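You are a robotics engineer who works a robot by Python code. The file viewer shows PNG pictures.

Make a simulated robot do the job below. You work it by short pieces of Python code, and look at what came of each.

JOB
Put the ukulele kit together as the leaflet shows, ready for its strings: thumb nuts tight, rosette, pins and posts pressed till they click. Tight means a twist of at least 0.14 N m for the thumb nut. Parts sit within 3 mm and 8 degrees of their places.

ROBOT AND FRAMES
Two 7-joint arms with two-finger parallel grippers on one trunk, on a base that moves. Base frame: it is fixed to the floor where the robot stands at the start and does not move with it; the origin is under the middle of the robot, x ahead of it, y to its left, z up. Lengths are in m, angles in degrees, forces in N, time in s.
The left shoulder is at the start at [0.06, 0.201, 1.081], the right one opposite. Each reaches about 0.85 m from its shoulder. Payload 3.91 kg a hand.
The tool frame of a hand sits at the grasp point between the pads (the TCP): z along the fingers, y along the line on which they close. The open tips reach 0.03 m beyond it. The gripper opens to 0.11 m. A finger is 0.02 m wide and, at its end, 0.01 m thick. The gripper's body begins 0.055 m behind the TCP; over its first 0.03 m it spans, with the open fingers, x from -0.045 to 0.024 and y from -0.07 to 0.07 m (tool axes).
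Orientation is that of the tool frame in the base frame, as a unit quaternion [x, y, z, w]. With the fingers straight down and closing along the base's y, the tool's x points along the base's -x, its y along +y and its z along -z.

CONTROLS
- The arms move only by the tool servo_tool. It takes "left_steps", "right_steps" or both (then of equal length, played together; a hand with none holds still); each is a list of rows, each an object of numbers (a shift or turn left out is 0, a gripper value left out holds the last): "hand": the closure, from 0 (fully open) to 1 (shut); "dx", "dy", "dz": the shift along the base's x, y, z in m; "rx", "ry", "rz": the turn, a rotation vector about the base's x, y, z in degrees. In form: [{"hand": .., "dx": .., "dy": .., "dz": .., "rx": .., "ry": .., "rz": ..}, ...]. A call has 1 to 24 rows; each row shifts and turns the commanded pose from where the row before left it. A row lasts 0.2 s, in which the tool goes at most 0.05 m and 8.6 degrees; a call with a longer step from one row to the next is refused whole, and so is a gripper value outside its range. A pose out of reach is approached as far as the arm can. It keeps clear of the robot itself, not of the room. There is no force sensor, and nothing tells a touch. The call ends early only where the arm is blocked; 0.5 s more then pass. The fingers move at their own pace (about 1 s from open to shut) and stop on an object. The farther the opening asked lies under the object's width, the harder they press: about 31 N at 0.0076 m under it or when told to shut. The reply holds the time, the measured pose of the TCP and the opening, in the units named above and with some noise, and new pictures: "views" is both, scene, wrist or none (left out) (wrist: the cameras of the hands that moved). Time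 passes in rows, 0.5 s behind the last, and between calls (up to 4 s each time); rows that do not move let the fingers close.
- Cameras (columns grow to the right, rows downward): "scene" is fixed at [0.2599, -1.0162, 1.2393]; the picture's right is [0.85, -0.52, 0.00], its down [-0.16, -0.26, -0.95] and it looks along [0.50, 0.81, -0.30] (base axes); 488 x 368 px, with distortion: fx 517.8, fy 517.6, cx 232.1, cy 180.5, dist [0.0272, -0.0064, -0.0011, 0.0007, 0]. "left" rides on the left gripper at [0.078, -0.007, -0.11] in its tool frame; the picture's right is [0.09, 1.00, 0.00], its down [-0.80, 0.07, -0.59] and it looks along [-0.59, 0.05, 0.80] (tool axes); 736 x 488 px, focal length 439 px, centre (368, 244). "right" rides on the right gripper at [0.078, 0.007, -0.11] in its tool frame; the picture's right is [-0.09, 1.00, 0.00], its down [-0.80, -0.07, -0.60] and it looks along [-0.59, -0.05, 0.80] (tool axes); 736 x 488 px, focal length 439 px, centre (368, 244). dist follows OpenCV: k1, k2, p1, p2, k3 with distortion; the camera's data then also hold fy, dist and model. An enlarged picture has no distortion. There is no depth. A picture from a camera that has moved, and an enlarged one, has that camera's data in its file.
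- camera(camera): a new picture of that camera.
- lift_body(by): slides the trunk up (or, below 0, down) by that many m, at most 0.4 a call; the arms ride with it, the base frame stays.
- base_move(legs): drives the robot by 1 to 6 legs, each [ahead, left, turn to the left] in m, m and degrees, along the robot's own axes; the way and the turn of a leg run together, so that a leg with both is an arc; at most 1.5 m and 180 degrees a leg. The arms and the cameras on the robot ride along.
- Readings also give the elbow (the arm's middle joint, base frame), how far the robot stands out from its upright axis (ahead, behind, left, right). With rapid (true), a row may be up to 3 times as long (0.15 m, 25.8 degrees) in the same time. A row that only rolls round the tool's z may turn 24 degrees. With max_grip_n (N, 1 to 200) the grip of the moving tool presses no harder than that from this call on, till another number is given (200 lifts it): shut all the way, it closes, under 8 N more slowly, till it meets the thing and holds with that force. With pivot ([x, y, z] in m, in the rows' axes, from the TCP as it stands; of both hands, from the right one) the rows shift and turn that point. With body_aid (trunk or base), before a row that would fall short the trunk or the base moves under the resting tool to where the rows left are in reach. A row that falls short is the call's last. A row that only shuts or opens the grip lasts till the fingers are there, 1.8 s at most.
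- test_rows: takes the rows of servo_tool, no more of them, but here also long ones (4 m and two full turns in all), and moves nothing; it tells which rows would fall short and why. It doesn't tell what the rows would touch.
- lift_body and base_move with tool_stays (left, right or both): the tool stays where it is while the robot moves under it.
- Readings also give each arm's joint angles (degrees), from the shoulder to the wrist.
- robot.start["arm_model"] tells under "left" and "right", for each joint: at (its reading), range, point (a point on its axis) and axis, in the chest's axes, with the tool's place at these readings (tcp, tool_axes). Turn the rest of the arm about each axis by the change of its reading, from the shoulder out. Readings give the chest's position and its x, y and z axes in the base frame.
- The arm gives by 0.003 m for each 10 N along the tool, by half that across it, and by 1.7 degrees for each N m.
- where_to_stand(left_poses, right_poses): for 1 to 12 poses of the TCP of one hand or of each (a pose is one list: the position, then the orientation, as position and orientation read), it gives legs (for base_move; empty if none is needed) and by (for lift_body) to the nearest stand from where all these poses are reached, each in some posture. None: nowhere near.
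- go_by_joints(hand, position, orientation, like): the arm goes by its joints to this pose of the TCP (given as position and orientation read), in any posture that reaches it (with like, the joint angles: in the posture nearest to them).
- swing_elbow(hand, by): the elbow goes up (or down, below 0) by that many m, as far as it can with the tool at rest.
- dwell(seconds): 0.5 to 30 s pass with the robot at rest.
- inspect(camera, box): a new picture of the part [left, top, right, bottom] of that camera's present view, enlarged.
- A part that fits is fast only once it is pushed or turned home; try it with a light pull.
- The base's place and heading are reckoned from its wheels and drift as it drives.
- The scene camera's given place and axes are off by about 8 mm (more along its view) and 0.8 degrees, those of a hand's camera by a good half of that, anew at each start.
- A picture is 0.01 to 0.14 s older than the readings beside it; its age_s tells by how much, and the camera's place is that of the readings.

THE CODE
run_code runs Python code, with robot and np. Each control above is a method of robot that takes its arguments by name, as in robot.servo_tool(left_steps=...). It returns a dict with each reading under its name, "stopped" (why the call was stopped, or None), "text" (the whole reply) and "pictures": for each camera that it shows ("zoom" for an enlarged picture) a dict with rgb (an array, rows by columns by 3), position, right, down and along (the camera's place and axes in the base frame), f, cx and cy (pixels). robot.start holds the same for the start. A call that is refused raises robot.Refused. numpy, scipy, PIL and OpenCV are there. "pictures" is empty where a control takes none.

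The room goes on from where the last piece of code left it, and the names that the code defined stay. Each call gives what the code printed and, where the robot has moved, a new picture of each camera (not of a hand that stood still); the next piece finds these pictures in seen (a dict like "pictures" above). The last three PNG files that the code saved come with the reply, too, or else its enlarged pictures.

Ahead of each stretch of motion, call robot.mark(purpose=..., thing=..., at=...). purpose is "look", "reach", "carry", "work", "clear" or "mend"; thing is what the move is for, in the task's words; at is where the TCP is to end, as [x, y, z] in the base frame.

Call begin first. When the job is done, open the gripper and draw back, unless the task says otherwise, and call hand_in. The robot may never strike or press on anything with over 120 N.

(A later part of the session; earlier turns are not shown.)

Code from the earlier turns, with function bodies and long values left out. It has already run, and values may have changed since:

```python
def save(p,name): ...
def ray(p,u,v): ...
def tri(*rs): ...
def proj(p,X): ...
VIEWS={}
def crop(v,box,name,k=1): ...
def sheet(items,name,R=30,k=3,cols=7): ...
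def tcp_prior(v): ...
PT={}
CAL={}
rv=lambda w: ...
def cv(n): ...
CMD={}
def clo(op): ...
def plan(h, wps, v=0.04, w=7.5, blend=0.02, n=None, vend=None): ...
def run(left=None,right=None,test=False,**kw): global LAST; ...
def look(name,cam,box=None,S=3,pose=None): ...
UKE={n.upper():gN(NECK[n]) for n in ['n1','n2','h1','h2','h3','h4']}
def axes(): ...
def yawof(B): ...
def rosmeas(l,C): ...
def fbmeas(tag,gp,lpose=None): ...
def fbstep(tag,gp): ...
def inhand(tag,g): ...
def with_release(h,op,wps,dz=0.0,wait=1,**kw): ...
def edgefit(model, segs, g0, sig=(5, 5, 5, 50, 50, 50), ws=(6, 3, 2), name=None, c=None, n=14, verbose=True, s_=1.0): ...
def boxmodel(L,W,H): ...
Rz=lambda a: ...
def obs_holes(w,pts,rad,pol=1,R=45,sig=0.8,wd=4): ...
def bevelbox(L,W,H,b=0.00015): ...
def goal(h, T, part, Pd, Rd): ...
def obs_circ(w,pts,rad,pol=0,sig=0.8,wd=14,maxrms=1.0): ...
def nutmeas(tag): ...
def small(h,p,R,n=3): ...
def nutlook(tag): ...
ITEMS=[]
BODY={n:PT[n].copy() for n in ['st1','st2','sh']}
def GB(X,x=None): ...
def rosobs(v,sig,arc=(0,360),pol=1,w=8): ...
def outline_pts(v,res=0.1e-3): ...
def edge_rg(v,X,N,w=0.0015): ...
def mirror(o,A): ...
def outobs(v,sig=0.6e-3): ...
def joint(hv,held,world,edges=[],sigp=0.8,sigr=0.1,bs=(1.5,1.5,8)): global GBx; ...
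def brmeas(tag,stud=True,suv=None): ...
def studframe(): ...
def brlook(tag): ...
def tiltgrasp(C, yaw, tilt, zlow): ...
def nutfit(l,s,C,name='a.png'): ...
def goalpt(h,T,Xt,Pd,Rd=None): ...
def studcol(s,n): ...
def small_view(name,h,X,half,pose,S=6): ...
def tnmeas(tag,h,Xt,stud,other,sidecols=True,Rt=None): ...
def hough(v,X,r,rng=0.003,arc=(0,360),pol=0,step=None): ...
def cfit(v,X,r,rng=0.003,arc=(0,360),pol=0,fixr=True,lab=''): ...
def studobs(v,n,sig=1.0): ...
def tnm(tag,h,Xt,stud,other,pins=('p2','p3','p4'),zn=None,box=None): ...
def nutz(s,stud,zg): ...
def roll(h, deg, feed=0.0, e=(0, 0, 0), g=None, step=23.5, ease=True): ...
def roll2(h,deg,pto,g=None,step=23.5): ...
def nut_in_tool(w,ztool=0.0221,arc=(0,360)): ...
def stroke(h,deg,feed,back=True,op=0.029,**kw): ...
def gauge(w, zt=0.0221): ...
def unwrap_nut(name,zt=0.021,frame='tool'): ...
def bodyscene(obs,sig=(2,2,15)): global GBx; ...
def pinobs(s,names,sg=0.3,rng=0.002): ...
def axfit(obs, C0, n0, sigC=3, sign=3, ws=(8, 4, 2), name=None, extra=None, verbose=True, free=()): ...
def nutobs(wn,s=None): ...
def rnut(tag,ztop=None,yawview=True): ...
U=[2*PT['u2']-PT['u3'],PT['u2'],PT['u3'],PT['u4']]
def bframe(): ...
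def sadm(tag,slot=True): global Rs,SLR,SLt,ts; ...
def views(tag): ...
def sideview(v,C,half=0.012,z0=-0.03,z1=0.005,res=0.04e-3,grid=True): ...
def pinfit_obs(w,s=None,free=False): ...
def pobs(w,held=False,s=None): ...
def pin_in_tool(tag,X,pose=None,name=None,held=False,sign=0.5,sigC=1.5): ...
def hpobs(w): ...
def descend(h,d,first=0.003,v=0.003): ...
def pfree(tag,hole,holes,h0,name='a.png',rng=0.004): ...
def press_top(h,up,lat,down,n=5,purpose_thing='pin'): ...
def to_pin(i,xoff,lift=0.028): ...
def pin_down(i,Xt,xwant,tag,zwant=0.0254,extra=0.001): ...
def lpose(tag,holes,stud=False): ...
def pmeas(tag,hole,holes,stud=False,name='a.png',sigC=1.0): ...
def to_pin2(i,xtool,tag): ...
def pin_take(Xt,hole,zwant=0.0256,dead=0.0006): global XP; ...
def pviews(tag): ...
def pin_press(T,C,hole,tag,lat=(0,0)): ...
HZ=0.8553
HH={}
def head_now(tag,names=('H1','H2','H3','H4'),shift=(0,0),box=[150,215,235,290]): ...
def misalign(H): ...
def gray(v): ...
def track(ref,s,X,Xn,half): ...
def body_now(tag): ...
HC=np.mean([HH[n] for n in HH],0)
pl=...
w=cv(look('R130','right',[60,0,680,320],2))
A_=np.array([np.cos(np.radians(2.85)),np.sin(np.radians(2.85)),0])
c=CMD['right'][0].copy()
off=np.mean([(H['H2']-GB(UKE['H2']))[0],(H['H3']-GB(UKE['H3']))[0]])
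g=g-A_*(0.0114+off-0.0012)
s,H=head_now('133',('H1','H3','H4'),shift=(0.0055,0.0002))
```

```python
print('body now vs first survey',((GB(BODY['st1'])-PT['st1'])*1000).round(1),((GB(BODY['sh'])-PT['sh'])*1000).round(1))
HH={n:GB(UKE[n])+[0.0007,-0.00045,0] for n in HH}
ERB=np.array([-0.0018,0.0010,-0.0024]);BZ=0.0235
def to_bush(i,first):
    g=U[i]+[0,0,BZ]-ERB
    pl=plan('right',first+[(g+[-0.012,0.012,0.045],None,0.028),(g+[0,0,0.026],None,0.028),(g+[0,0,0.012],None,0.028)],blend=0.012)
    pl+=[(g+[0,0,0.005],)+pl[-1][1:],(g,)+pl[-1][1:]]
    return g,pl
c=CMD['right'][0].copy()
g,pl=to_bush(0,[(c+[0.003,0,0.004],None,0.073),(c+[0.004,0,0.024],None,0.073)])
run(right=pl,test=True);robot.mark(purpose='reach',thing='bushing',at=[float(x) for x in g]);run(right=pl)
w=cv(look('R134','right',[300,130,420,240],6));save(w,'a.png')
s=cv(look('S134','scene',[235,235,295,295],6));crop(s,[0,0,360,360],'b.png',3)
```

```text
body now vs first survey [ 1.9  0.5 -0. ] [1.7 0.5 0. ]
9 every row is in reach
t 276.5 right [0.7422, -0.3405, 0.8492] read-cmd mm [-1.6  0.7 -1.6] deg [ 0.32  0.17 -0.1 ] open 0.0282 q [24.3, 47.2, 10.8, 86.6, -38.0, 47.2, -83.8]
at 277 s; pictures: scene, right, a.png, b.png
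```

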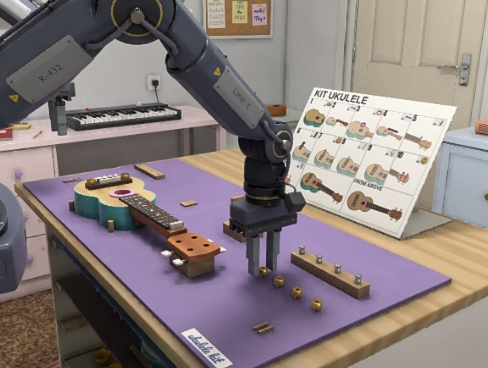

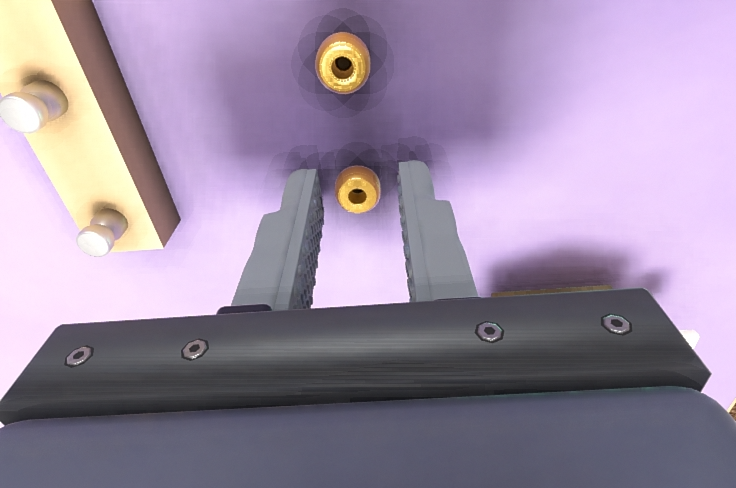

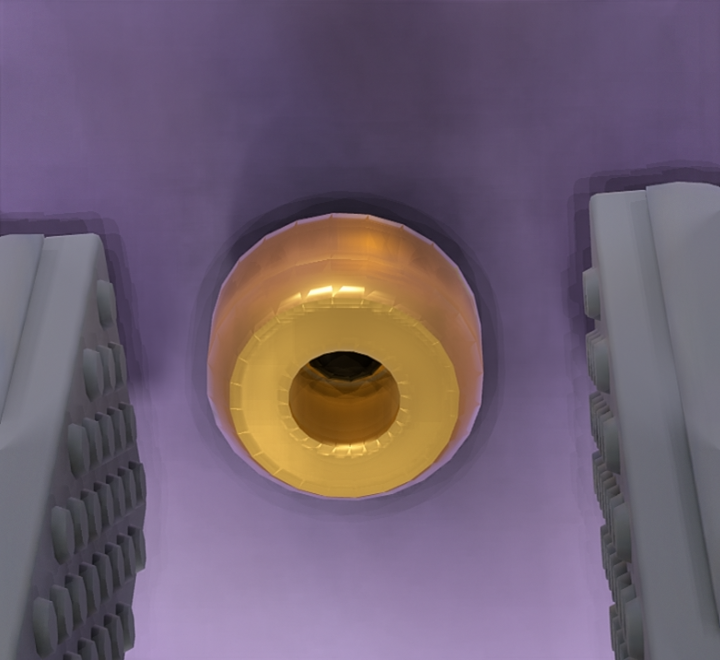

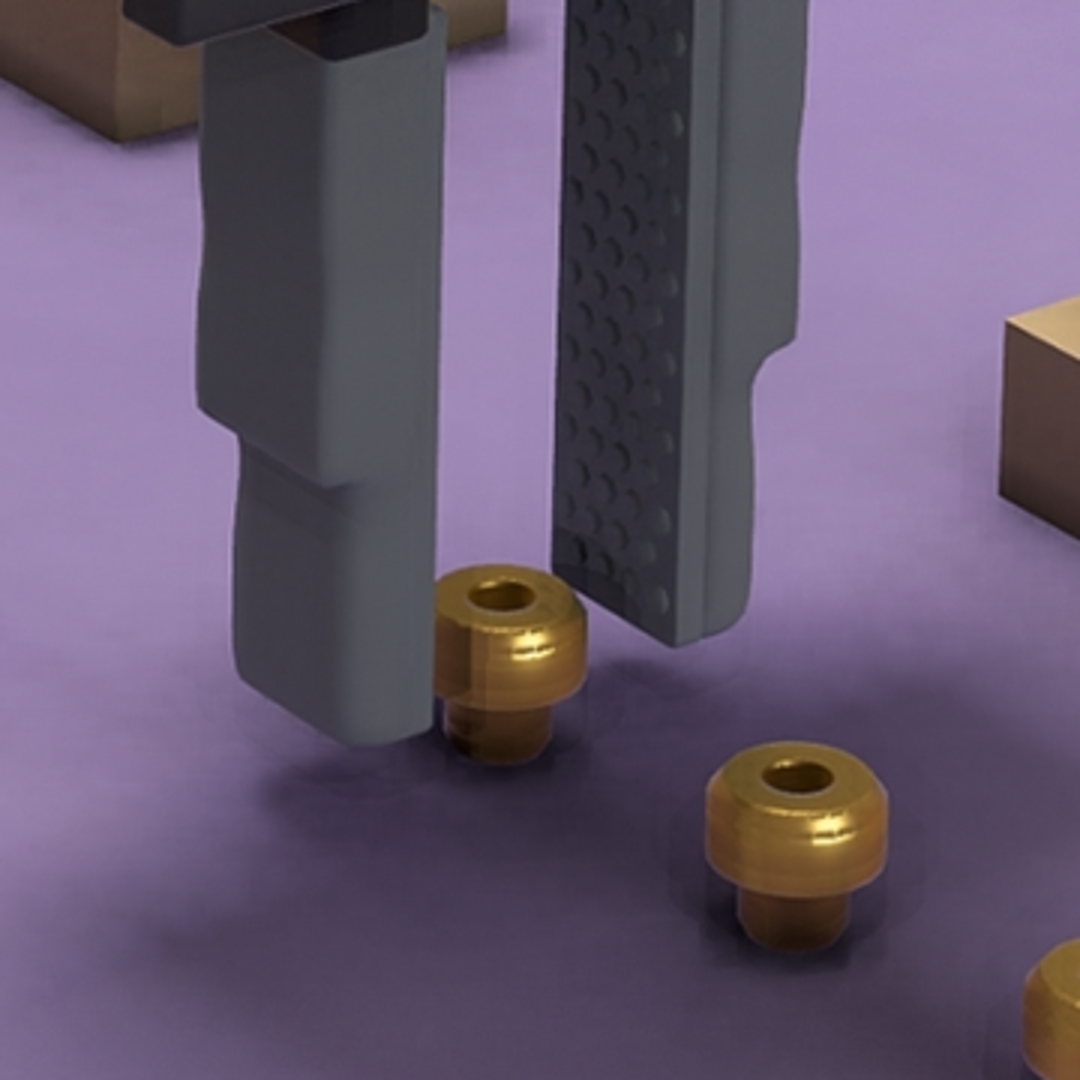

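```python
w=cv('R134');s=cv('S134');p,R=w['tcp']
X,e=tri(ray(w,345,398),ray(s,501/3-.33,595/3-.33));print(X,e)
ob=[dict(v=w,r=0.00335,h=0,n=36,id='hole',pol=1),dict(v=w,r=0.0069,h=0,arc=(-20,200),n=30,id='rim',wt=0.5),dict(v=w,r=0.0085,h=-0.008,arc=(200,340),n=24,id='bot'),dict(v=w,r=0.0085,h=-0.002,arc=(15,165),n=24,id='sh'),dict(v=s,r=0.00335,h=0,n=16,id='hole',pol=1),dict(v=s,r=0.0085,h=-0.008,arc=(250,330),n=10,id='bot'),dict(v=s,r=0.0085,h=(-0.007,-0.003),side=1,n=6),dict(v=s,r=0.0052,h=(-0.0138,-0.012),side=1,n=5,id='sm'),dict(v=s,r=0.0052,h=(-0.0138,-0.012),side=-1,n=5,id='sm')]
C,n=axfit(ob,X,[0,0,1],sign=0.2,free=[('hole','r'),('rim','r'),('bot','r'),('bot','h'),('sh','h'),('sm','r')],name='a.png')
print((R.T@(C-p)*1000).round(2),(p-CMD['right'][0])*1000,U[0])
```

```text
[ 0.7424 -0.3399  0.8248] [0.12, 0.12]
C [ 0.7426 -0.3398  0.8246] tilt deg [0.06 0.01] sd [0.02 0.09 0.15 0.17 0.19 0.02 0.04 0.06 0.14 0.08 0.21] free [ 0.    0.05 -0.05  0.09 -0.45  0.05] med [-0.0, 0.1, 0.1, -0.1, 0.6, 0.2, 0.8, 1.1, -1.3] mad [0.1, 0.1, 0.3, 1.0, 0.6, 0.2, 0.8, 1.1, 1.3]
[ 0.26 -0.72 24.27] [-1.917   1.5603 -1.9899] [ 0.742  -0.3402  0.8249]
at 277 s; pictures: a.png
```

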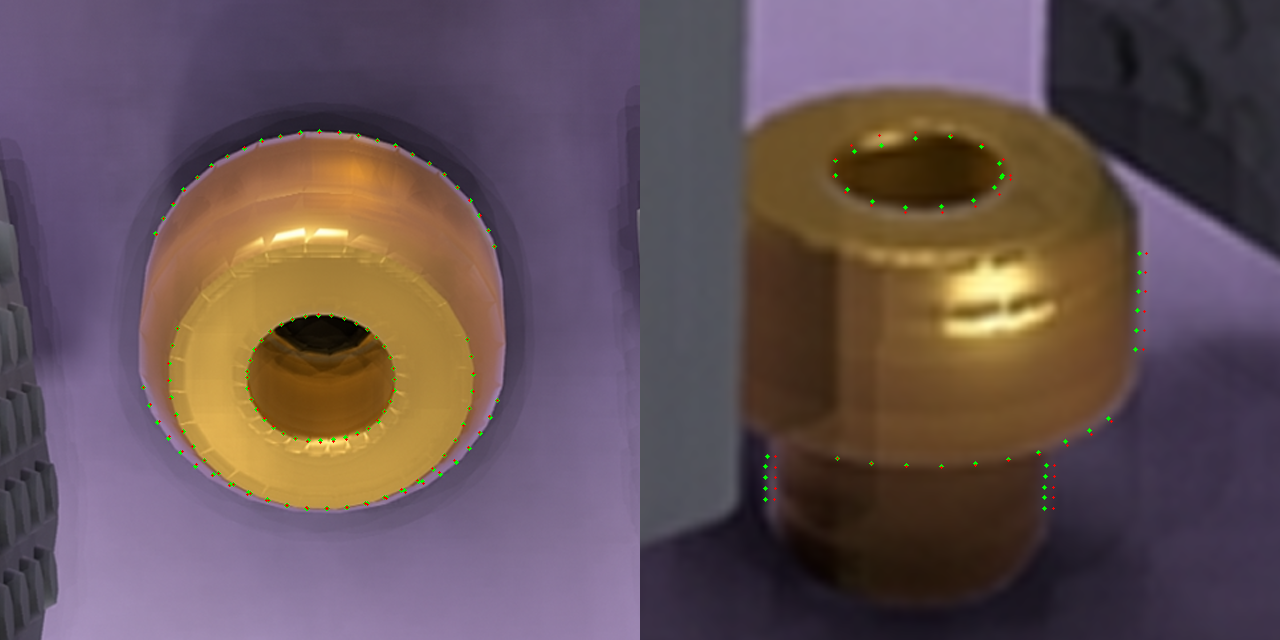

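```python
EH=np.array([-0.0016,0.0016,-0.0018])
def bobs(w,held=False):
    return [dict(v=w,r=0.00335,h=0,n=36,pol=1),dict(v=w,r=0.00695,h=0,arc=(-20,200) if not held else (20,160),n=30,wt=0.4),dict(v=w,r=0.00845,h=-0.0079,arc=(200,340) if not held else (215,325),n=24)]
def bush_take(Xt,hole):
    global XB
    c,R_,g_=CMD['right'];dz=BZ-Xt[2];dz=dz*0.8 if abs(dz)>0.0005 else 0;dy=Xt[1]*0.8 if abs(Xt[1])>0.0005 else 0
    g=c+R_.apply([0,dy,0])+[0,0,dz]
    run(right=([(g,R_,g_)] if dz or dy else [])+[(g,R_,1.0)])
    XB=np.array([Xt[0],0,Xt[2]+dz])
    hov=HH[hole]+[0,0,0.0035+0.016]-R_.apply(XB)-EH
    d=g-hov;d[2]=0;d/=np.linalg.norm(d)
    pl=plan('right',[(g+[0,0,0.015],None,None),(np.r_[g[:2]-d[:2]*0.015,hov[2]+0.004],None,None),(hov+d*0.025+[0,0,0.018],None,None),(hov+[0,0,0.014],None,None),(hov+[0,0,0.004],None,None)],blend=0.012)+[(hov,R_,1.0)]
    run(right=pl,test=True);robot.mark(purpose='carry',thing='bushing',at=[float(x) for x in hov]);run(right=pl)
Xt=R.T@(C-p)
bush_take(Xt,'H2')
w=cv(look('R135','right',[150,0,600,300],3));save(w,'a.png')
s=cv(look('S135','scene',[160,205,225,265],6));crop(s,[0,0,390,360],'b.png',3)
```

```text
t 277.8 right [0.7425, -0.3394, 0.8491] read-cmd mm [-1.9  1.8 -1.1] deg [ 0.32  0.17 -0.1 ] open 0.0139 q [24.3, 47.3, 10.8, 86.3, -38.0, 47.3, -83.9]
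8 every row is in reach
t 279.7 right [0.6703, -0.2197, 0.8978] read-cmd mm [-1.9  2.8 -2.5] deg [ 0.32  0.17 -0.1 ] open 0.0139 q [10.1, 36.1, 10.7, 108.1, -40.0, 43.3, -63.0]
at 280 s; pictures: scene, right, a.png, b.png
```

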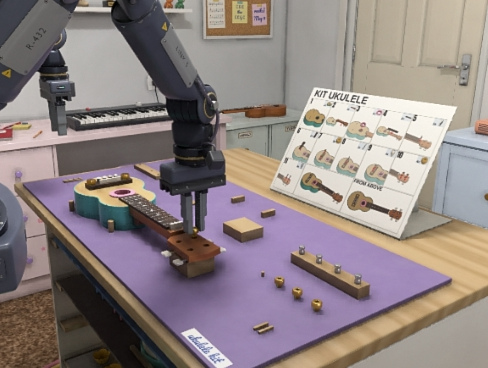

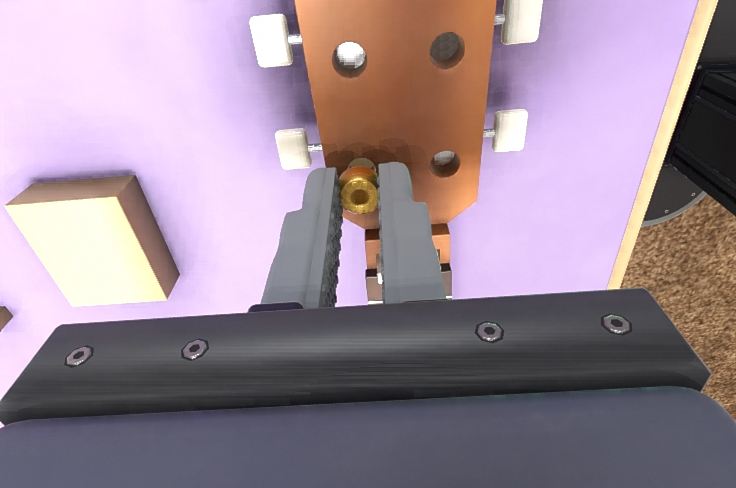

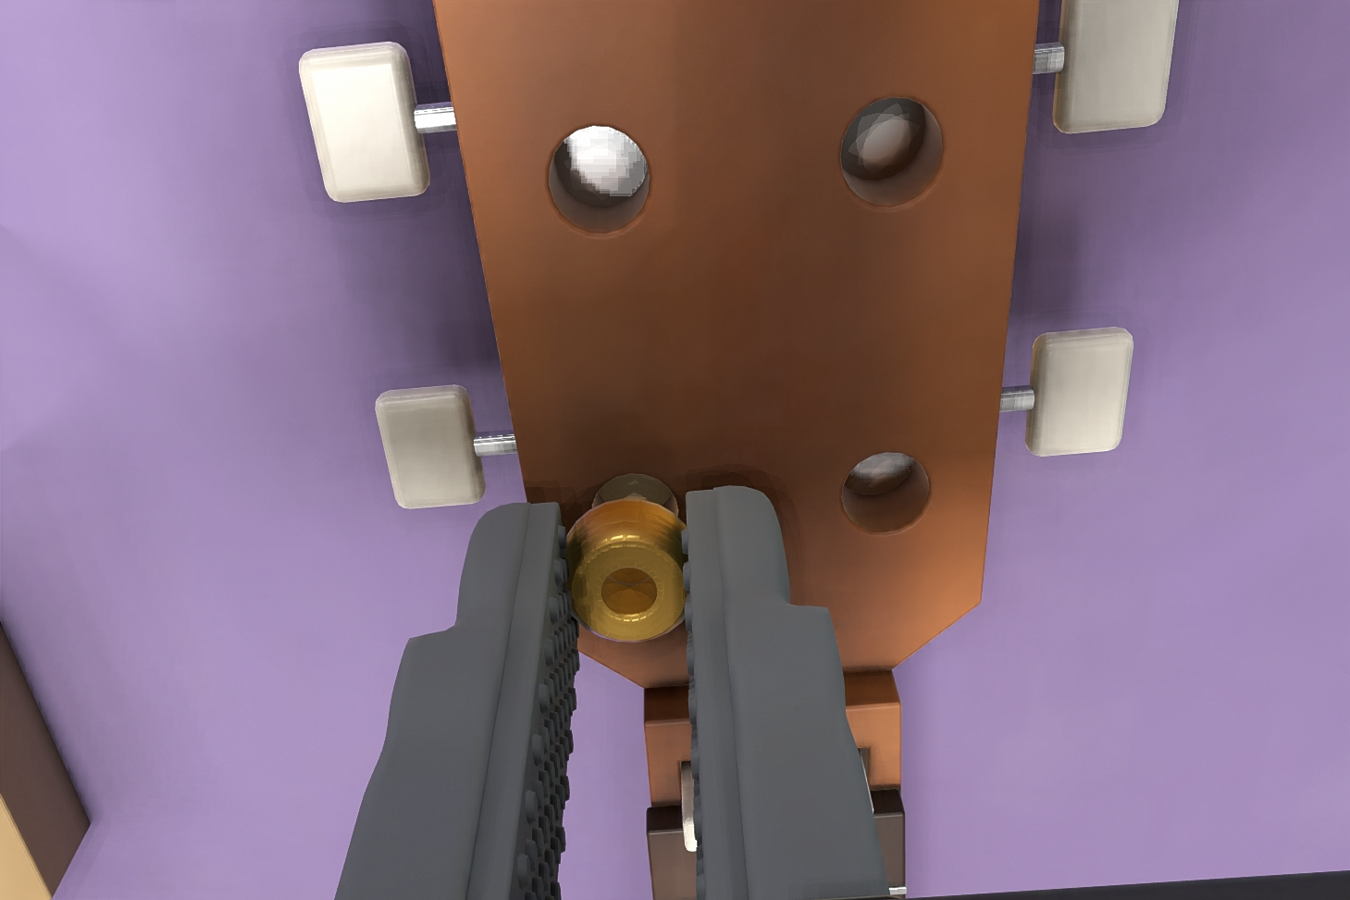

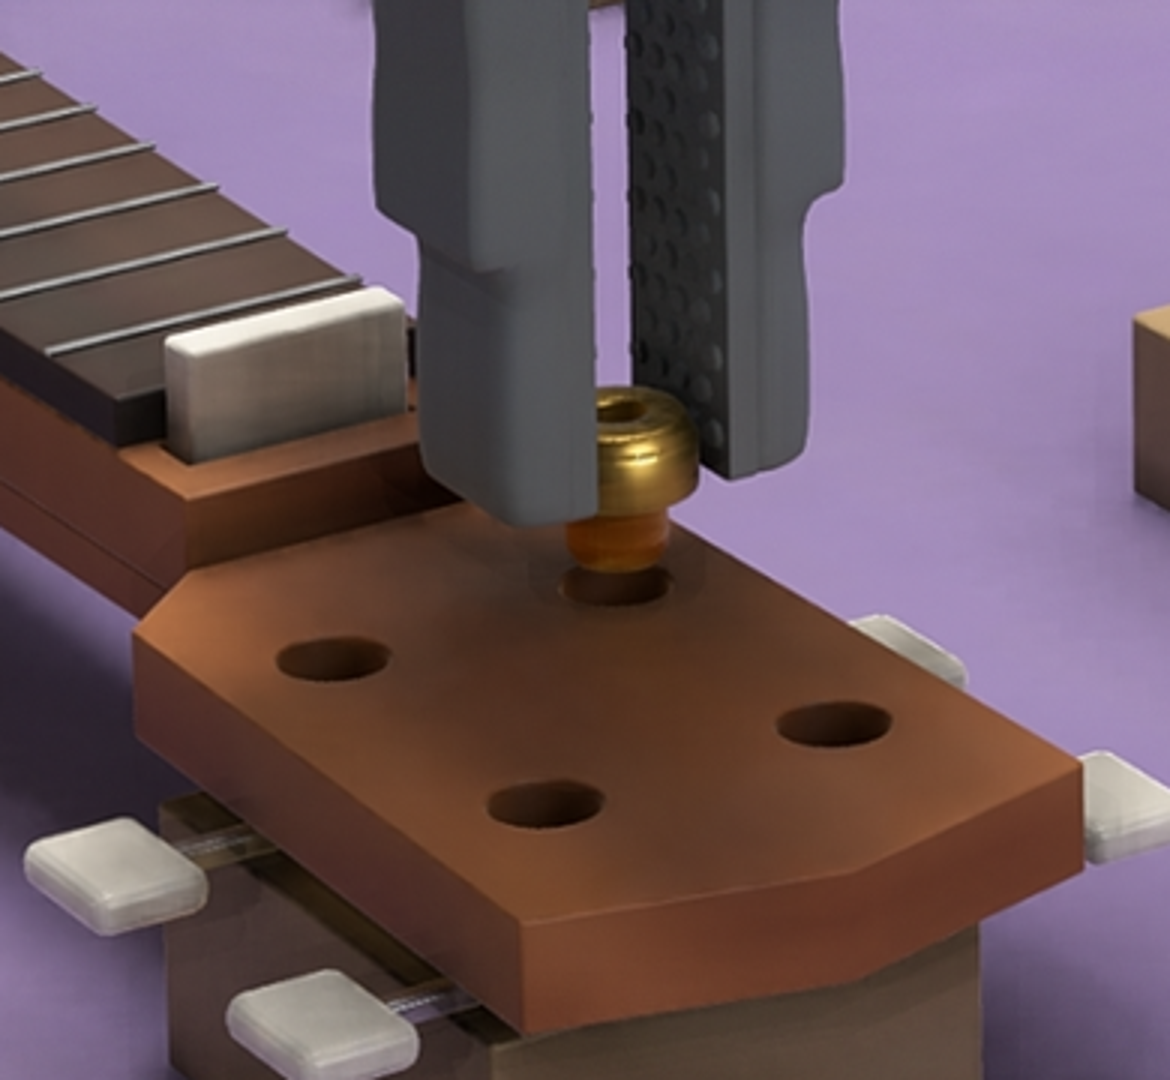

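```python
HM={n:UKE[n].copy() for n in HH}
for n in HM: HM[n][2]=HZ
HMc=np.mean(list(HM.values()),0);HX=np.array([*((np.mean(list(HH.values()),0)-HMc)[:2]*1000),0.0])
STATE={n:'hole' for n in HH}
def GH(X,x=None):
    x=HX if x is None else x
    return (np.asarray(X)-HMc)@rv([0,0,x[2]]).T+HMc+[x[0]*1e-3,x[1]*1e-3,0]
def hjoint(hv,world,sigp=0.8,sigr=0.12,hs=(1.0,0.5,5)):
    global HX,HH
    v=VIEWS[hv];h='right';p0,R0=tcp_prior(v);a=CAL['arm'][h];p0=p0+a[:3]*1e-3;R0=rv(a[3:])@R0.as_matrix();b0=HX.copy()
    def f(x):
        p=p0+x[:3]*1e-3;R=rv(x[3:6])@R0;out=[]
        for w,X,uv,sg in world:
            cp,cR=CAL['scene'] if w['cam']=='scene' else (p+R@CAL[h][0],R@CAL[h][1]);q=(GH(X,b0+x[6:])-cp)@cR
            out.append((q[:2]/q[2]*w['f']+[w['cx'],w['cy']]-uv)/np.array(sg))
        return np.concatenate(out+[x[:3]/sigp,x[3:6]/(sigr*17.45),x[6:]/np.array(hs)])
    x=np.zeros(9)
    for it in range(5):
        r=f(x);w_=np.ones(len(r))
        if it>1: w_[:-9]=1/np.sqrt(np.maximum(abs(r[:-9])/1.5,1))
        J=np.stack([(f(x+np.eye(9)[i]*1e-3)-r)/1e-3 for i in range(9)],1);x-=np.linalg.lstsq(J*w_[:,None],r*w_,rcond=None)[0]
    T=(p0+x[:3]*1e-3,rv(x[3:6])@R0);HX=b0+x[6:];HH={n:GH(HM[n]) for n in HM}
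    for w in VIEWS.values():
        if w['cam']==h and w.get('pose',w['name'])==hv: w['tcp']=T
    print('tcp-cmd',((T[0]-CMD[h][0])*1000).round(2),'corr',x[:6].round(2),'head',HX.round(2),'res',f(x)[:-9].round(1).tolist());return T
def hfeat(v,n):
    if STATE[n]=='hole': return HM[n],0.0057,1
    if STATE[n]=='bush': return HM[n]+[0,0,0.008],0.00335,1
    return HM[n]+[0,0,PTOP],PRAD,0
def hobs(v,names,sg):
    out=[]
    for n in names:
        X,r,pol=hfeat(v,n);uv=proj(v,GH(X))
        if not(20<uv[0]<v['rgb'].shape[1]-20 and 40<uv[1]<v['rgb'].shape[0]-40): continue
        m=cfit(v,GH(X),r,rng=0.003,pol=pol,lab=n);out.append((v,X,m['uv'],sg*(1 if STATE[n]=='hole' else 3)))
    return out
def hviews(tag):
    look('R'+tag,'right',[150,0,600,300],3);look('R'+tag+'n','right',[310,135,410,235],6,pose='R'+tag);s=cv(look('S'+tag,'scene',[160,205,225,265],6));crop(s,[0,0,390,360],'b.png',3)
def bmeas(tag,hole,wn_,sn_):
    T=hjoint('R'+tag,hobs(cv('R'+tag),wn_,0.5)+hobs(cv('S'+tag),sn_,0.25));sheet(ITEMS,'c.png',R=40,k=3,cols=6);ITEMS.clear()
    wn=cv('R'+tag+'n');s=cv('S'+tag);m=cfit(wn,T[0]+T[1]@XB,0.00335,rng=0.003,pol=1);ITEMS.clear()
    C,n=axfit(bobs(wn,True),m['C'],[0,0,1],sigC=1,sign=2,name='a.png');H=HH[hole];Xt=T[1].T@(C-T[0])
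    print('tool',(Xt*1000).round(2),'top-hole',((C-H)*1000).round(2),'tip',((C-n*0.016-H)*1000).round(2),'fingertips over head',round((T[0][2]-0.0307-HZ)*1000,2));return T,C,n,Xt
look('R135n','right',[310,135,410,235],6,pose='R135')
T,C,n,Xt=bmeas('135','H2',['H1','H3','H4'],['H1','H3','H4'])
```

```text
tcp-cmd [-0.9   1.99 -1.41] corr [ 0.93 -0.21  0.98 -1.53 -0.89  1.45] head [1.55 0.09 0.8 ] res [-0.5, -0.8, 2.5, -0.3, -1.2, 1.0, 0.8, 0.0, -0.3, -0.1, -0.6, 0.2]
C [ 0.6711 -0.2207  0.8752] tilt deg [-0.21 -0.15] sd [0.02 0.16 0.28 0.45 0.4 ] free [] med [-0.1, 0.1, 0.1] mad [0.2, 0.2, 0.2]
tool [ 0.22  0.12 23.7 ] top-hole [ 0.83  0.44 19.88] tip [0.89 0.48 3.88] fingertips over head 12.88
at 280 s; pictures: c.png, a.png
```

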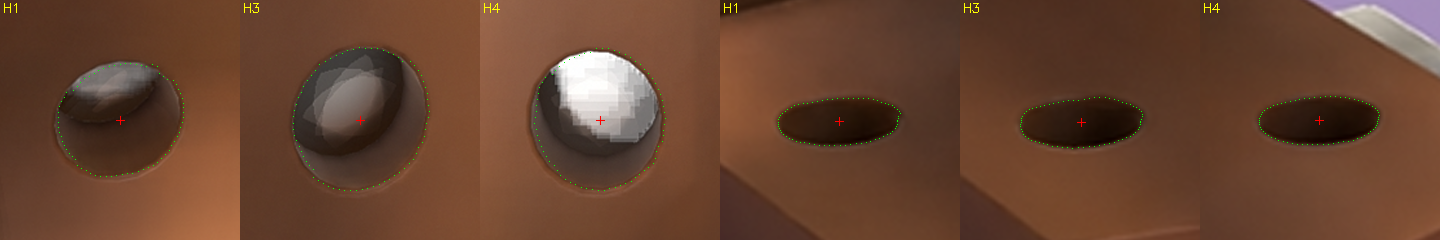

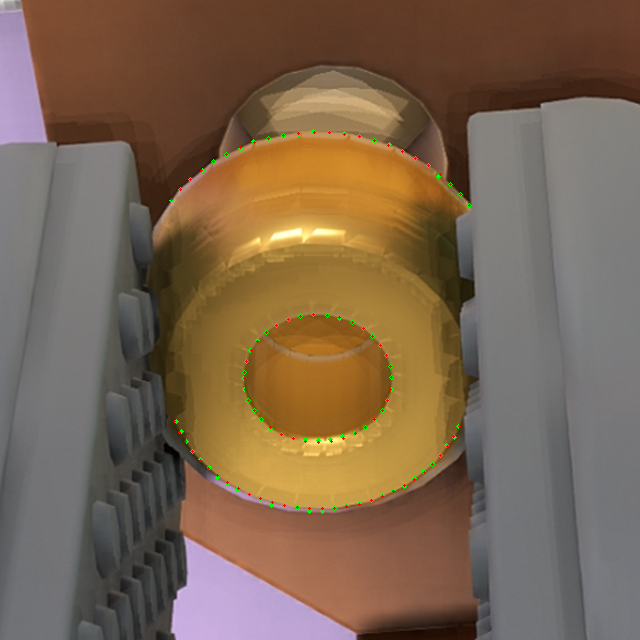

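```python
def bush_set(tag,hole,wn_,sn_,T,C,n,Xt,keep=0.35):
    global XB
    XB=Xt;tip=C-n*0.016-HH[hole];dev=(T[0]-CMD['right'][0])-EH
    d=-(tip-(1-keep)*dev);d[2]=-(tip[2]+0.003);print('move',(d*1000).round(2))
    pl=descend('right',d,first=max(0.0012,tip[2]-0.001),v=0.002)
    robot.mark(purpose='carry',thing='bushing',at=[float(x) for x in pl[-1][0]]);run(right=pl)
    hviews(tag+'a');T,C,n,Xt=bmeas(tag+'a',hole,wn_,sn_);tip=C-n*0.016-HH[hole]
    if tip[2]>-0.0015 or np.hypot(*tip[:2])>0.0009 or np.hypot(*n[:2])>0.07: print('CHECK');return T,C,n,Xt,False
    c=CMD['right'][0].copy();top=C-HH[hole];g=c+[-0.5*top[0],-0.5*top[1],-(top[2]-0.008)-0.003]
    robot.mark(purpose='work',thing='bushing',at=[float(x) for x in g+[0,0,0.003]]);run(right=small('right',g,CMD['right'][1],4))
    hviews(tag+'b');T,C,n,Xt=bmeas(tag+'b',hole,wn_,sn_);return T,C,n,Xt,True
T,C,n,Xt,ok=bush_set('136','H2',['H1','H3','H4'],['H1','H3','H4'],T,C,n,Xt)
```

```text
move [-0.44 -0.23 -6.88]
t 280.7 right [0.669, -0.2226, 0.8921] read-cmd mm [-2.7  0.2 -1.3] deg [ 0.32  0.17 -0.1 ] open 0.0139 q [10.2, 36.6, 10.3, 108.4, -40.6, 42.4, -62.7]
tcp-cmd [-1.83  1.74 -1.4 ] corr [ 0.53  0.72 -0.3   1.94 -0.1  -1.24] head [1.53 0.1  3.69] res [-0.7, 2.2, -1.1, -2.0, 3.4, 0.2, 0.1, 0.5, 0.4, -0.0, -0.5, -0.2]
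C [ 0.6697 -0.2211  0.8684] tilt deg [-0.08 -0.28] sd [0.03 0.16 0.29 0.47 0.39] free [] med [-0.0, -0.0, 0.0] mad [0.2, 0.2, 0.3]
tool [ 0.27  0.12 23.61] top-hole [-0.48 -0.08 13.1 ] tip [-0.46 -0.   -2.9 ] fingertips over head 6.01
t 281.7 right [0.6694, -0.2226, 0.8875] read-cmd mm [-2.6  0.1  2.2] deg [ 0.08  0.08 -0.1 ] open 0.0139 q [10.1, 37.5, 9.9, 108.2, -41.1, 41.7, -62.4]
tcp-cmd [-1.43  1.3   1.7 ] corr [ 0.56  0.47 -0.34  2.01 -0.08 -1.14] head [1.53 0.04 3.76] res [-0.6, 2.4, -1.1, -2.0, 3.2, 0.2, -0.1, 0.6, 0.4, -0.1, -0.3, -0.4]
C [ 0.6704 -0.2215  0.8632] tilt deg [-0.11 -0.16] sd [0.03 0.16 0.28 0.44 0.38] free [] med [-0.0, -0.0, 0.1] mad [0.2, 0.2, 0.3]
tool [ 0.16  0.11 23.8 ] top-hole [ 0.2  -0.38  7.91] tip [ 0.23 -0.33 -8.09] fingertips over head 1.01
at 282 s; pictures: scene, right, b.png, c.png, a.png
```

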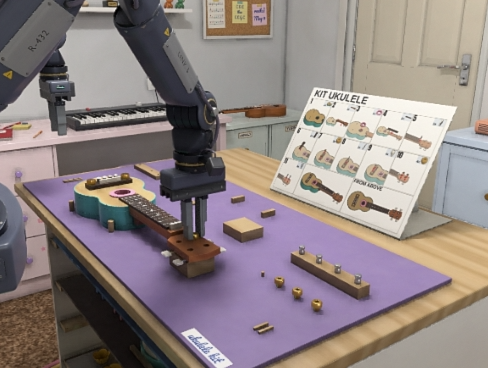

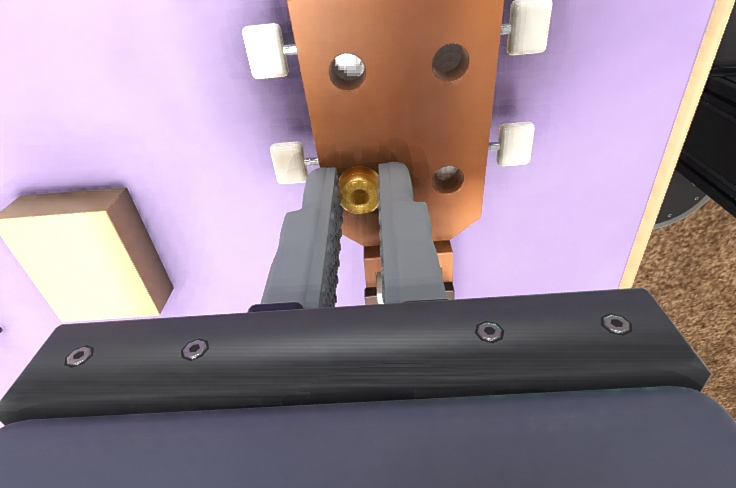

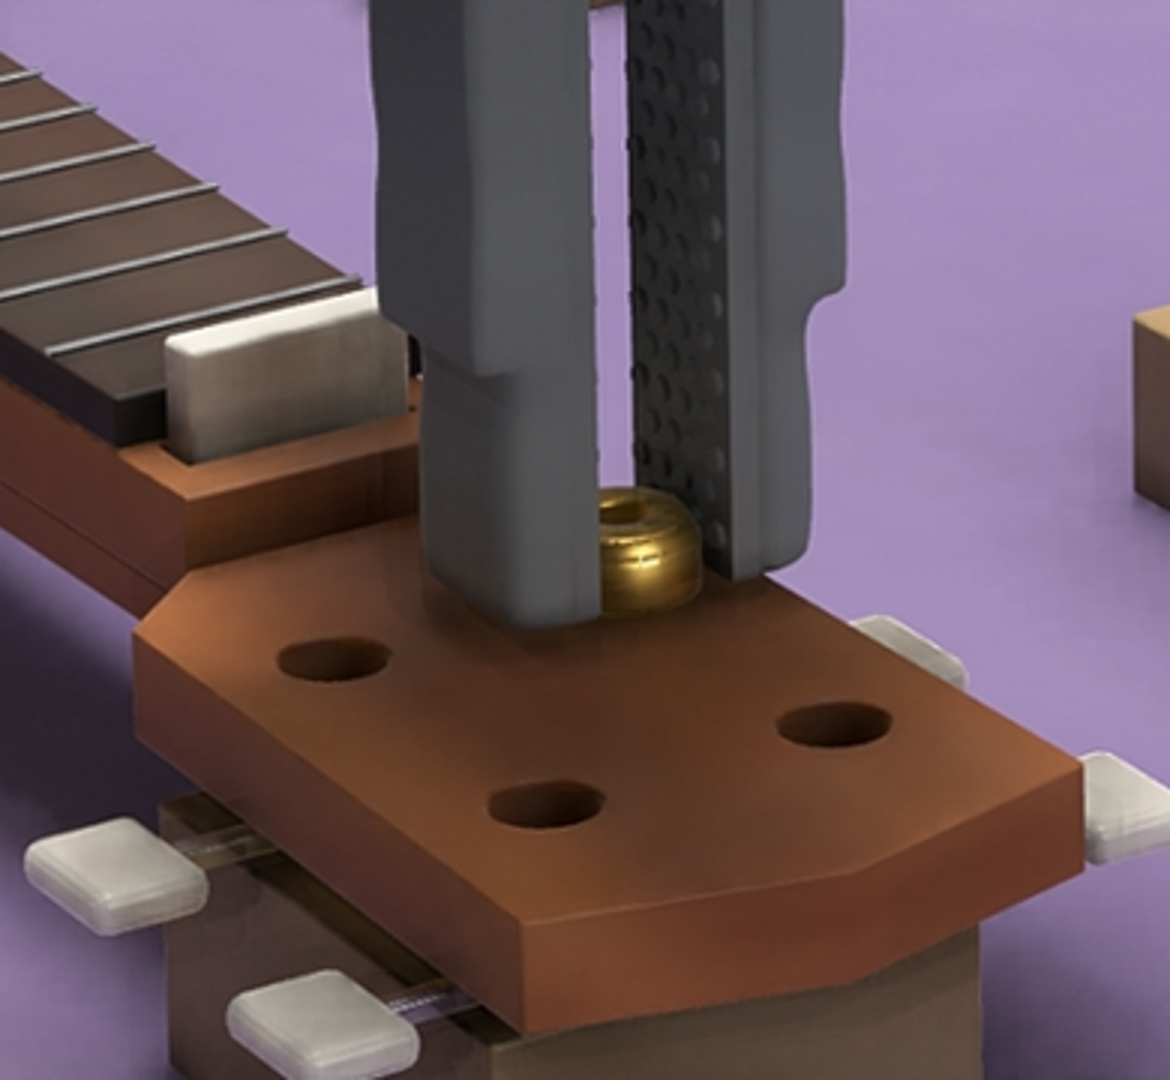

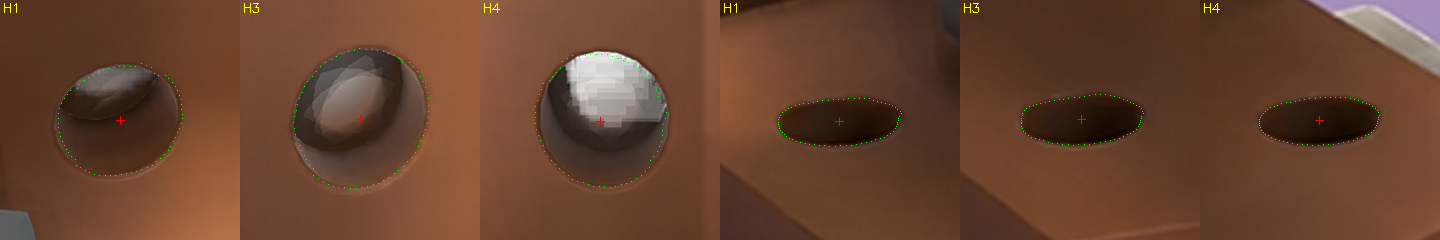

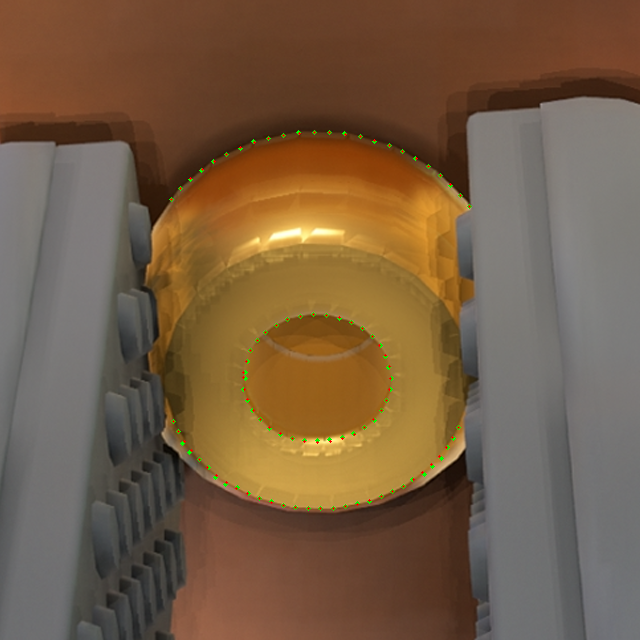

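```python
STATE['H2']='bush'
def hfeat(v,n):
    if STATE[n]=='hole': return HM[n],0.0057,(1 if v['cam']=='scene' else 0)
    if STATE[n]=='bush': return HM[n]+[0,0,0.008],0.00335,(1 if v['cam']=='scene' else 0)
    return HM[n]+[0,0,PTOP],PRAD,0
ERB=np.array([-0.0022,0.0012,-0.0016])
def bush_next(i,tag):
    c=CMD['right'][0].copy()
    robot.mark(purpose='clear',thing='bushing',at=[float(x) for x in c+[0,0,0.024]])
    run(right=[(c+[0,0,0.003],CMD['right'][1],1.0),(c+[0,0,0.003],CMD['right'][1],clo(0.024))])
    g,pl=to_bush(i,[(c+[0,0,0.024],None,0.024)])
    run(right=pl,test=True);robot.mark(purpose='reach',thing='bushing',at=[float(x) for x in g]);run(right=pl)
    w=cv(look('R'+tag,'right',[310,135,410,235],6));p,R=w['tcp'];m=cfit(w,U[i],0.00335,rng=0.003,pol=1);ITEMS.clear()
    C,n=axfit(bobs(w),m['C'],[0,0,1],sigC=0.7,sign=0.4,name='a.png');Xt=R.T@(C-p);print('in tool',(Xt*1000).round(2),'err',((U[i]-R@Xt-CMD['right'][0])*1000).round(1))
    s=cv(look('S'+tag,'scene',[160,205,225,265],6));crop(s,[0,0,390,360],'b.png',3);return Xt
Xt=bush_next(1,'137')
```

```text
t 282.6 right [0.6702, -0.2218, 0.8867] read-cmd mm [-1.8  0.9 -1.6] deg [ 0.07  0.24 -0.1 ] open 0.0242 q [10.1, 37.7, 9.8, 108.0, -41.1, 41.7, -62.4]
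10 every row is in reach
t 285.0 right [0.7457, -0.3844, 0.8482] read-cmd mm [-0.8  2.  -1.8] deg [0.07 0.24 0.07] open 0.0277 q [28.5, 47.7, 10.7, 81.8, -36.0, 49.3, -91.1]
C [ 0.745  -0.3854  0.8248] tilt deg [-0.03  0.03] sd [0.02 0.14 0.26 0.27 0.28] free [] med [0.0, 0.0, 0.1] mad [0.1, 0.1, 0.3]
in tool [ 0.61 -0.05 23.79] err [-2.2  1.8 -1.3]
at 285 s; pictures: scene, right, a.png, b.png
```

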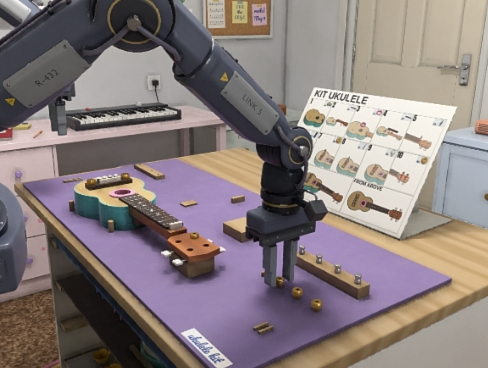

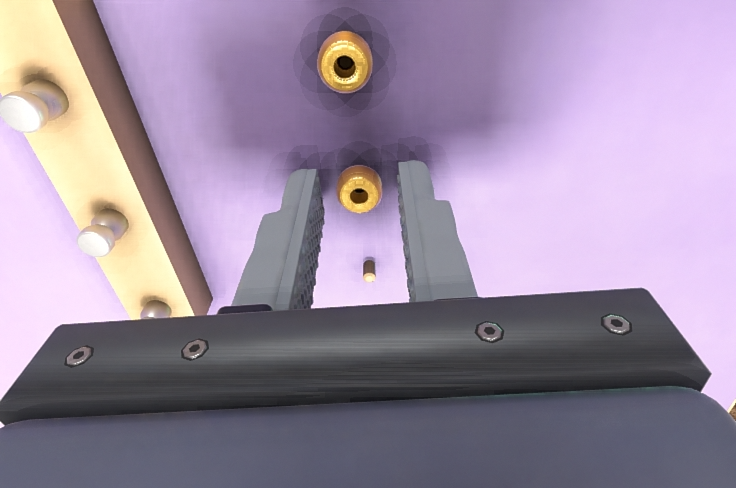

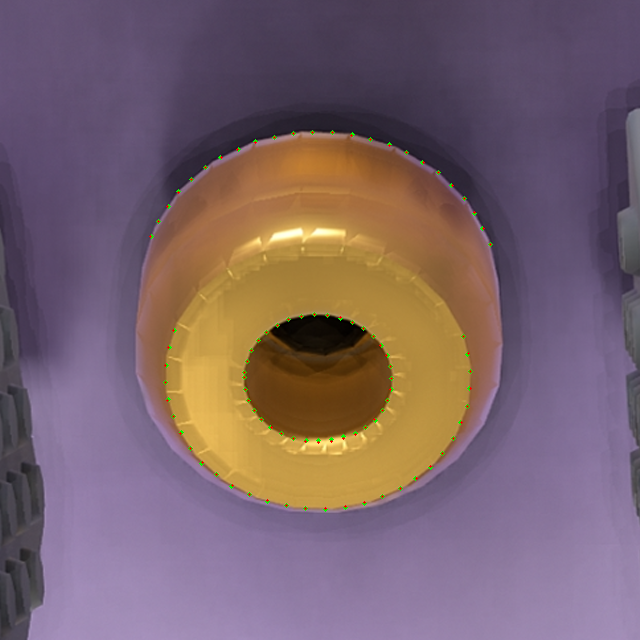

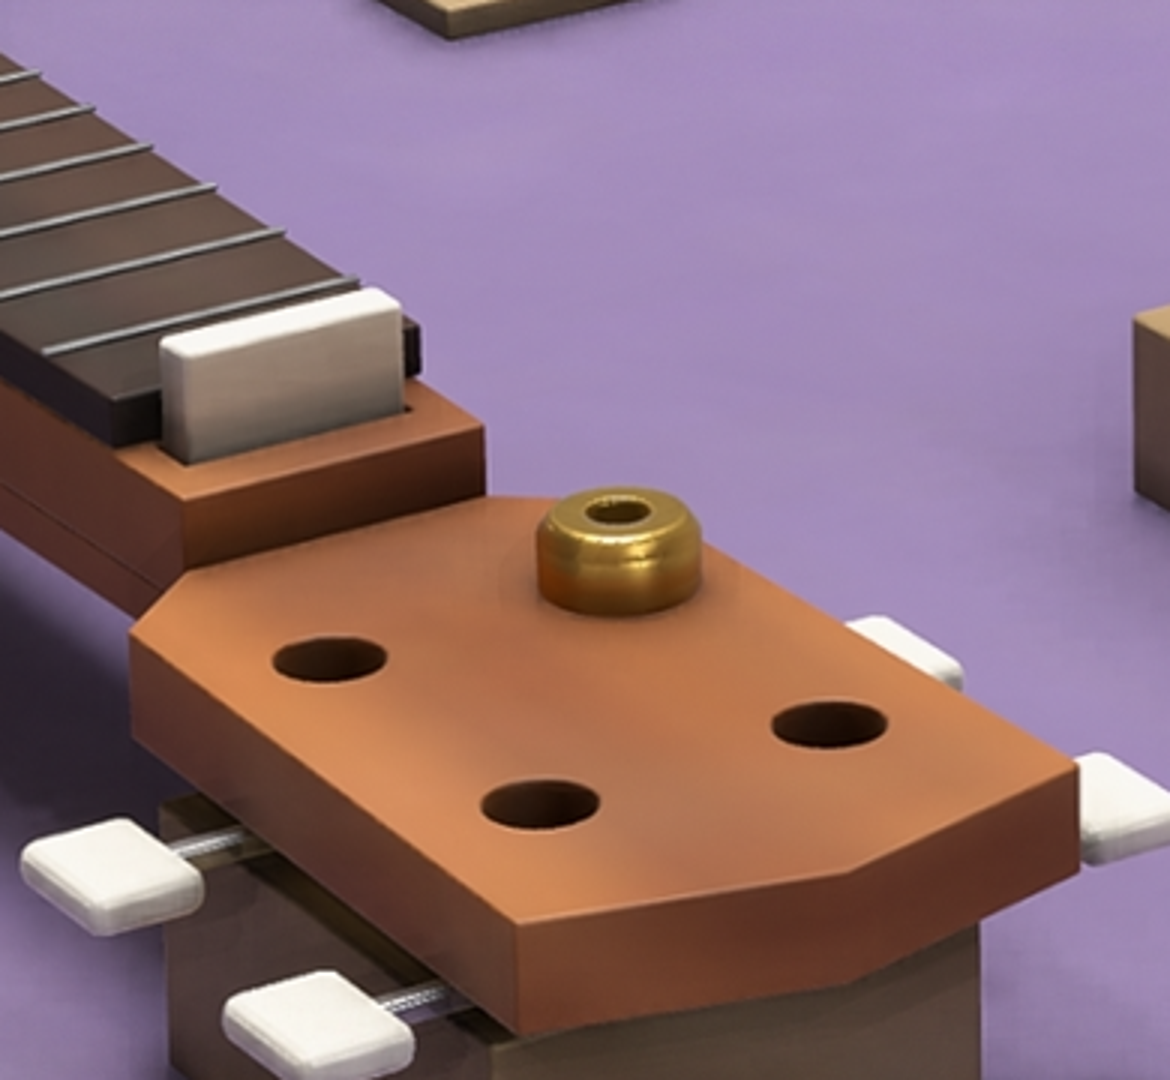

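```python
EH=np.array([-0.0016,0.0016,-0.0015])
def bush_take(Xt,hole):
    global XB
    c,R_,g_=CMD['right'];dz=BZ-Xt[2];dz=dz*0.8 if abs(dz)>0.0005 else 0;dy=Xt[1]*0.8 if abs(Xt[1])>0.0005 else 0
    g=c+R_.apply([0,dy,0])+[0,0,dz]
    run(right=([(g,R_,g_)] if dz or dy else [])+[(g,R_,1.0)])
    XB=np.array([Xt[0],0,Xt[2]+dz])
    hov=HH[hole]+[0,0,0.0035+0.016]-R_.apply(XB)-EH
    d=g-hov;d[2]=0;d/=np.linalg.norm(d)
    pl=[(g+[0,0,0.004],R_,1.0),(g+[0,0,0.015],R_,1.0)];old=CMD['right'];CMD['right']=list(pl[-1])
    pl+=plan('right',[(g+[0,0,0.025],None,None),(np.r_[g[:2]-d[:2]*0.025,hov[2]+0.01],None,None),(hov+d*0.025+[0,0,0.018],None,None),(hov+[0,0,0.014],None,None),(hov+[0,0,0.004],None,None)],blend=0.012)+[(hov,R_,1.0)];CMD['right']=old
    run(right=pl,test=True);robot.mark(purpose='carry',thing='bushing',at=[float(x) for x in hov]);run(right=pl)
bush_take(Xt,'H1')
hviews('138');T,C,n,Xt=bmeas('138','H1',['H2','H3','H4'],['H3','H4'])
```

```text
t 285.8 right [0.7457, -0.3854, 0.8491] read-cmd mm [-0.8  1.  -0.9] deg [0.07 0.24 0.07] open 0.0141 q [28.5, 47.6, 10.8, 81.8, -36.0, 49.4, -91.2]
11 every row is in reach
t 288.6 right [0.6372, -0.222, 0.898] read-cmd mm [-1.6  1.9 -2.1] deg [0.07 0.24 0.07] open 0.0141 q [11.1, 32.5, 11.2, 115.0, -42.1, 40.7, -60.2]
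tcp-cmd [-1.19  1.99 -0.94] corr [ 0.92  0.68  0.42 -0.03 -0.43  1.08] head [ 1.14  0.07 -0.13] res [3.7, 0.6, -0.3, 0.3, -0.3, -0.4, -0.0, 0.0, 0.0, 0.2]
C [ 0.6374 -0.222   0.8748] tilt deg [ 0.51 -0.05] sd [0.02 0.16 0.28 0.44 0.39] free [] med [-0.0, 0.1, 0.1] mad [0.1, 0.2, 0.2]
tool [ 0.07  0.1  24.32] top-hole [ 0.49  0.85 19.52] tip [0.34 0.87 3.52] fingertips over head 13.15
at 289 s; pictures: scene, right, b.png, c.png, a.png
```

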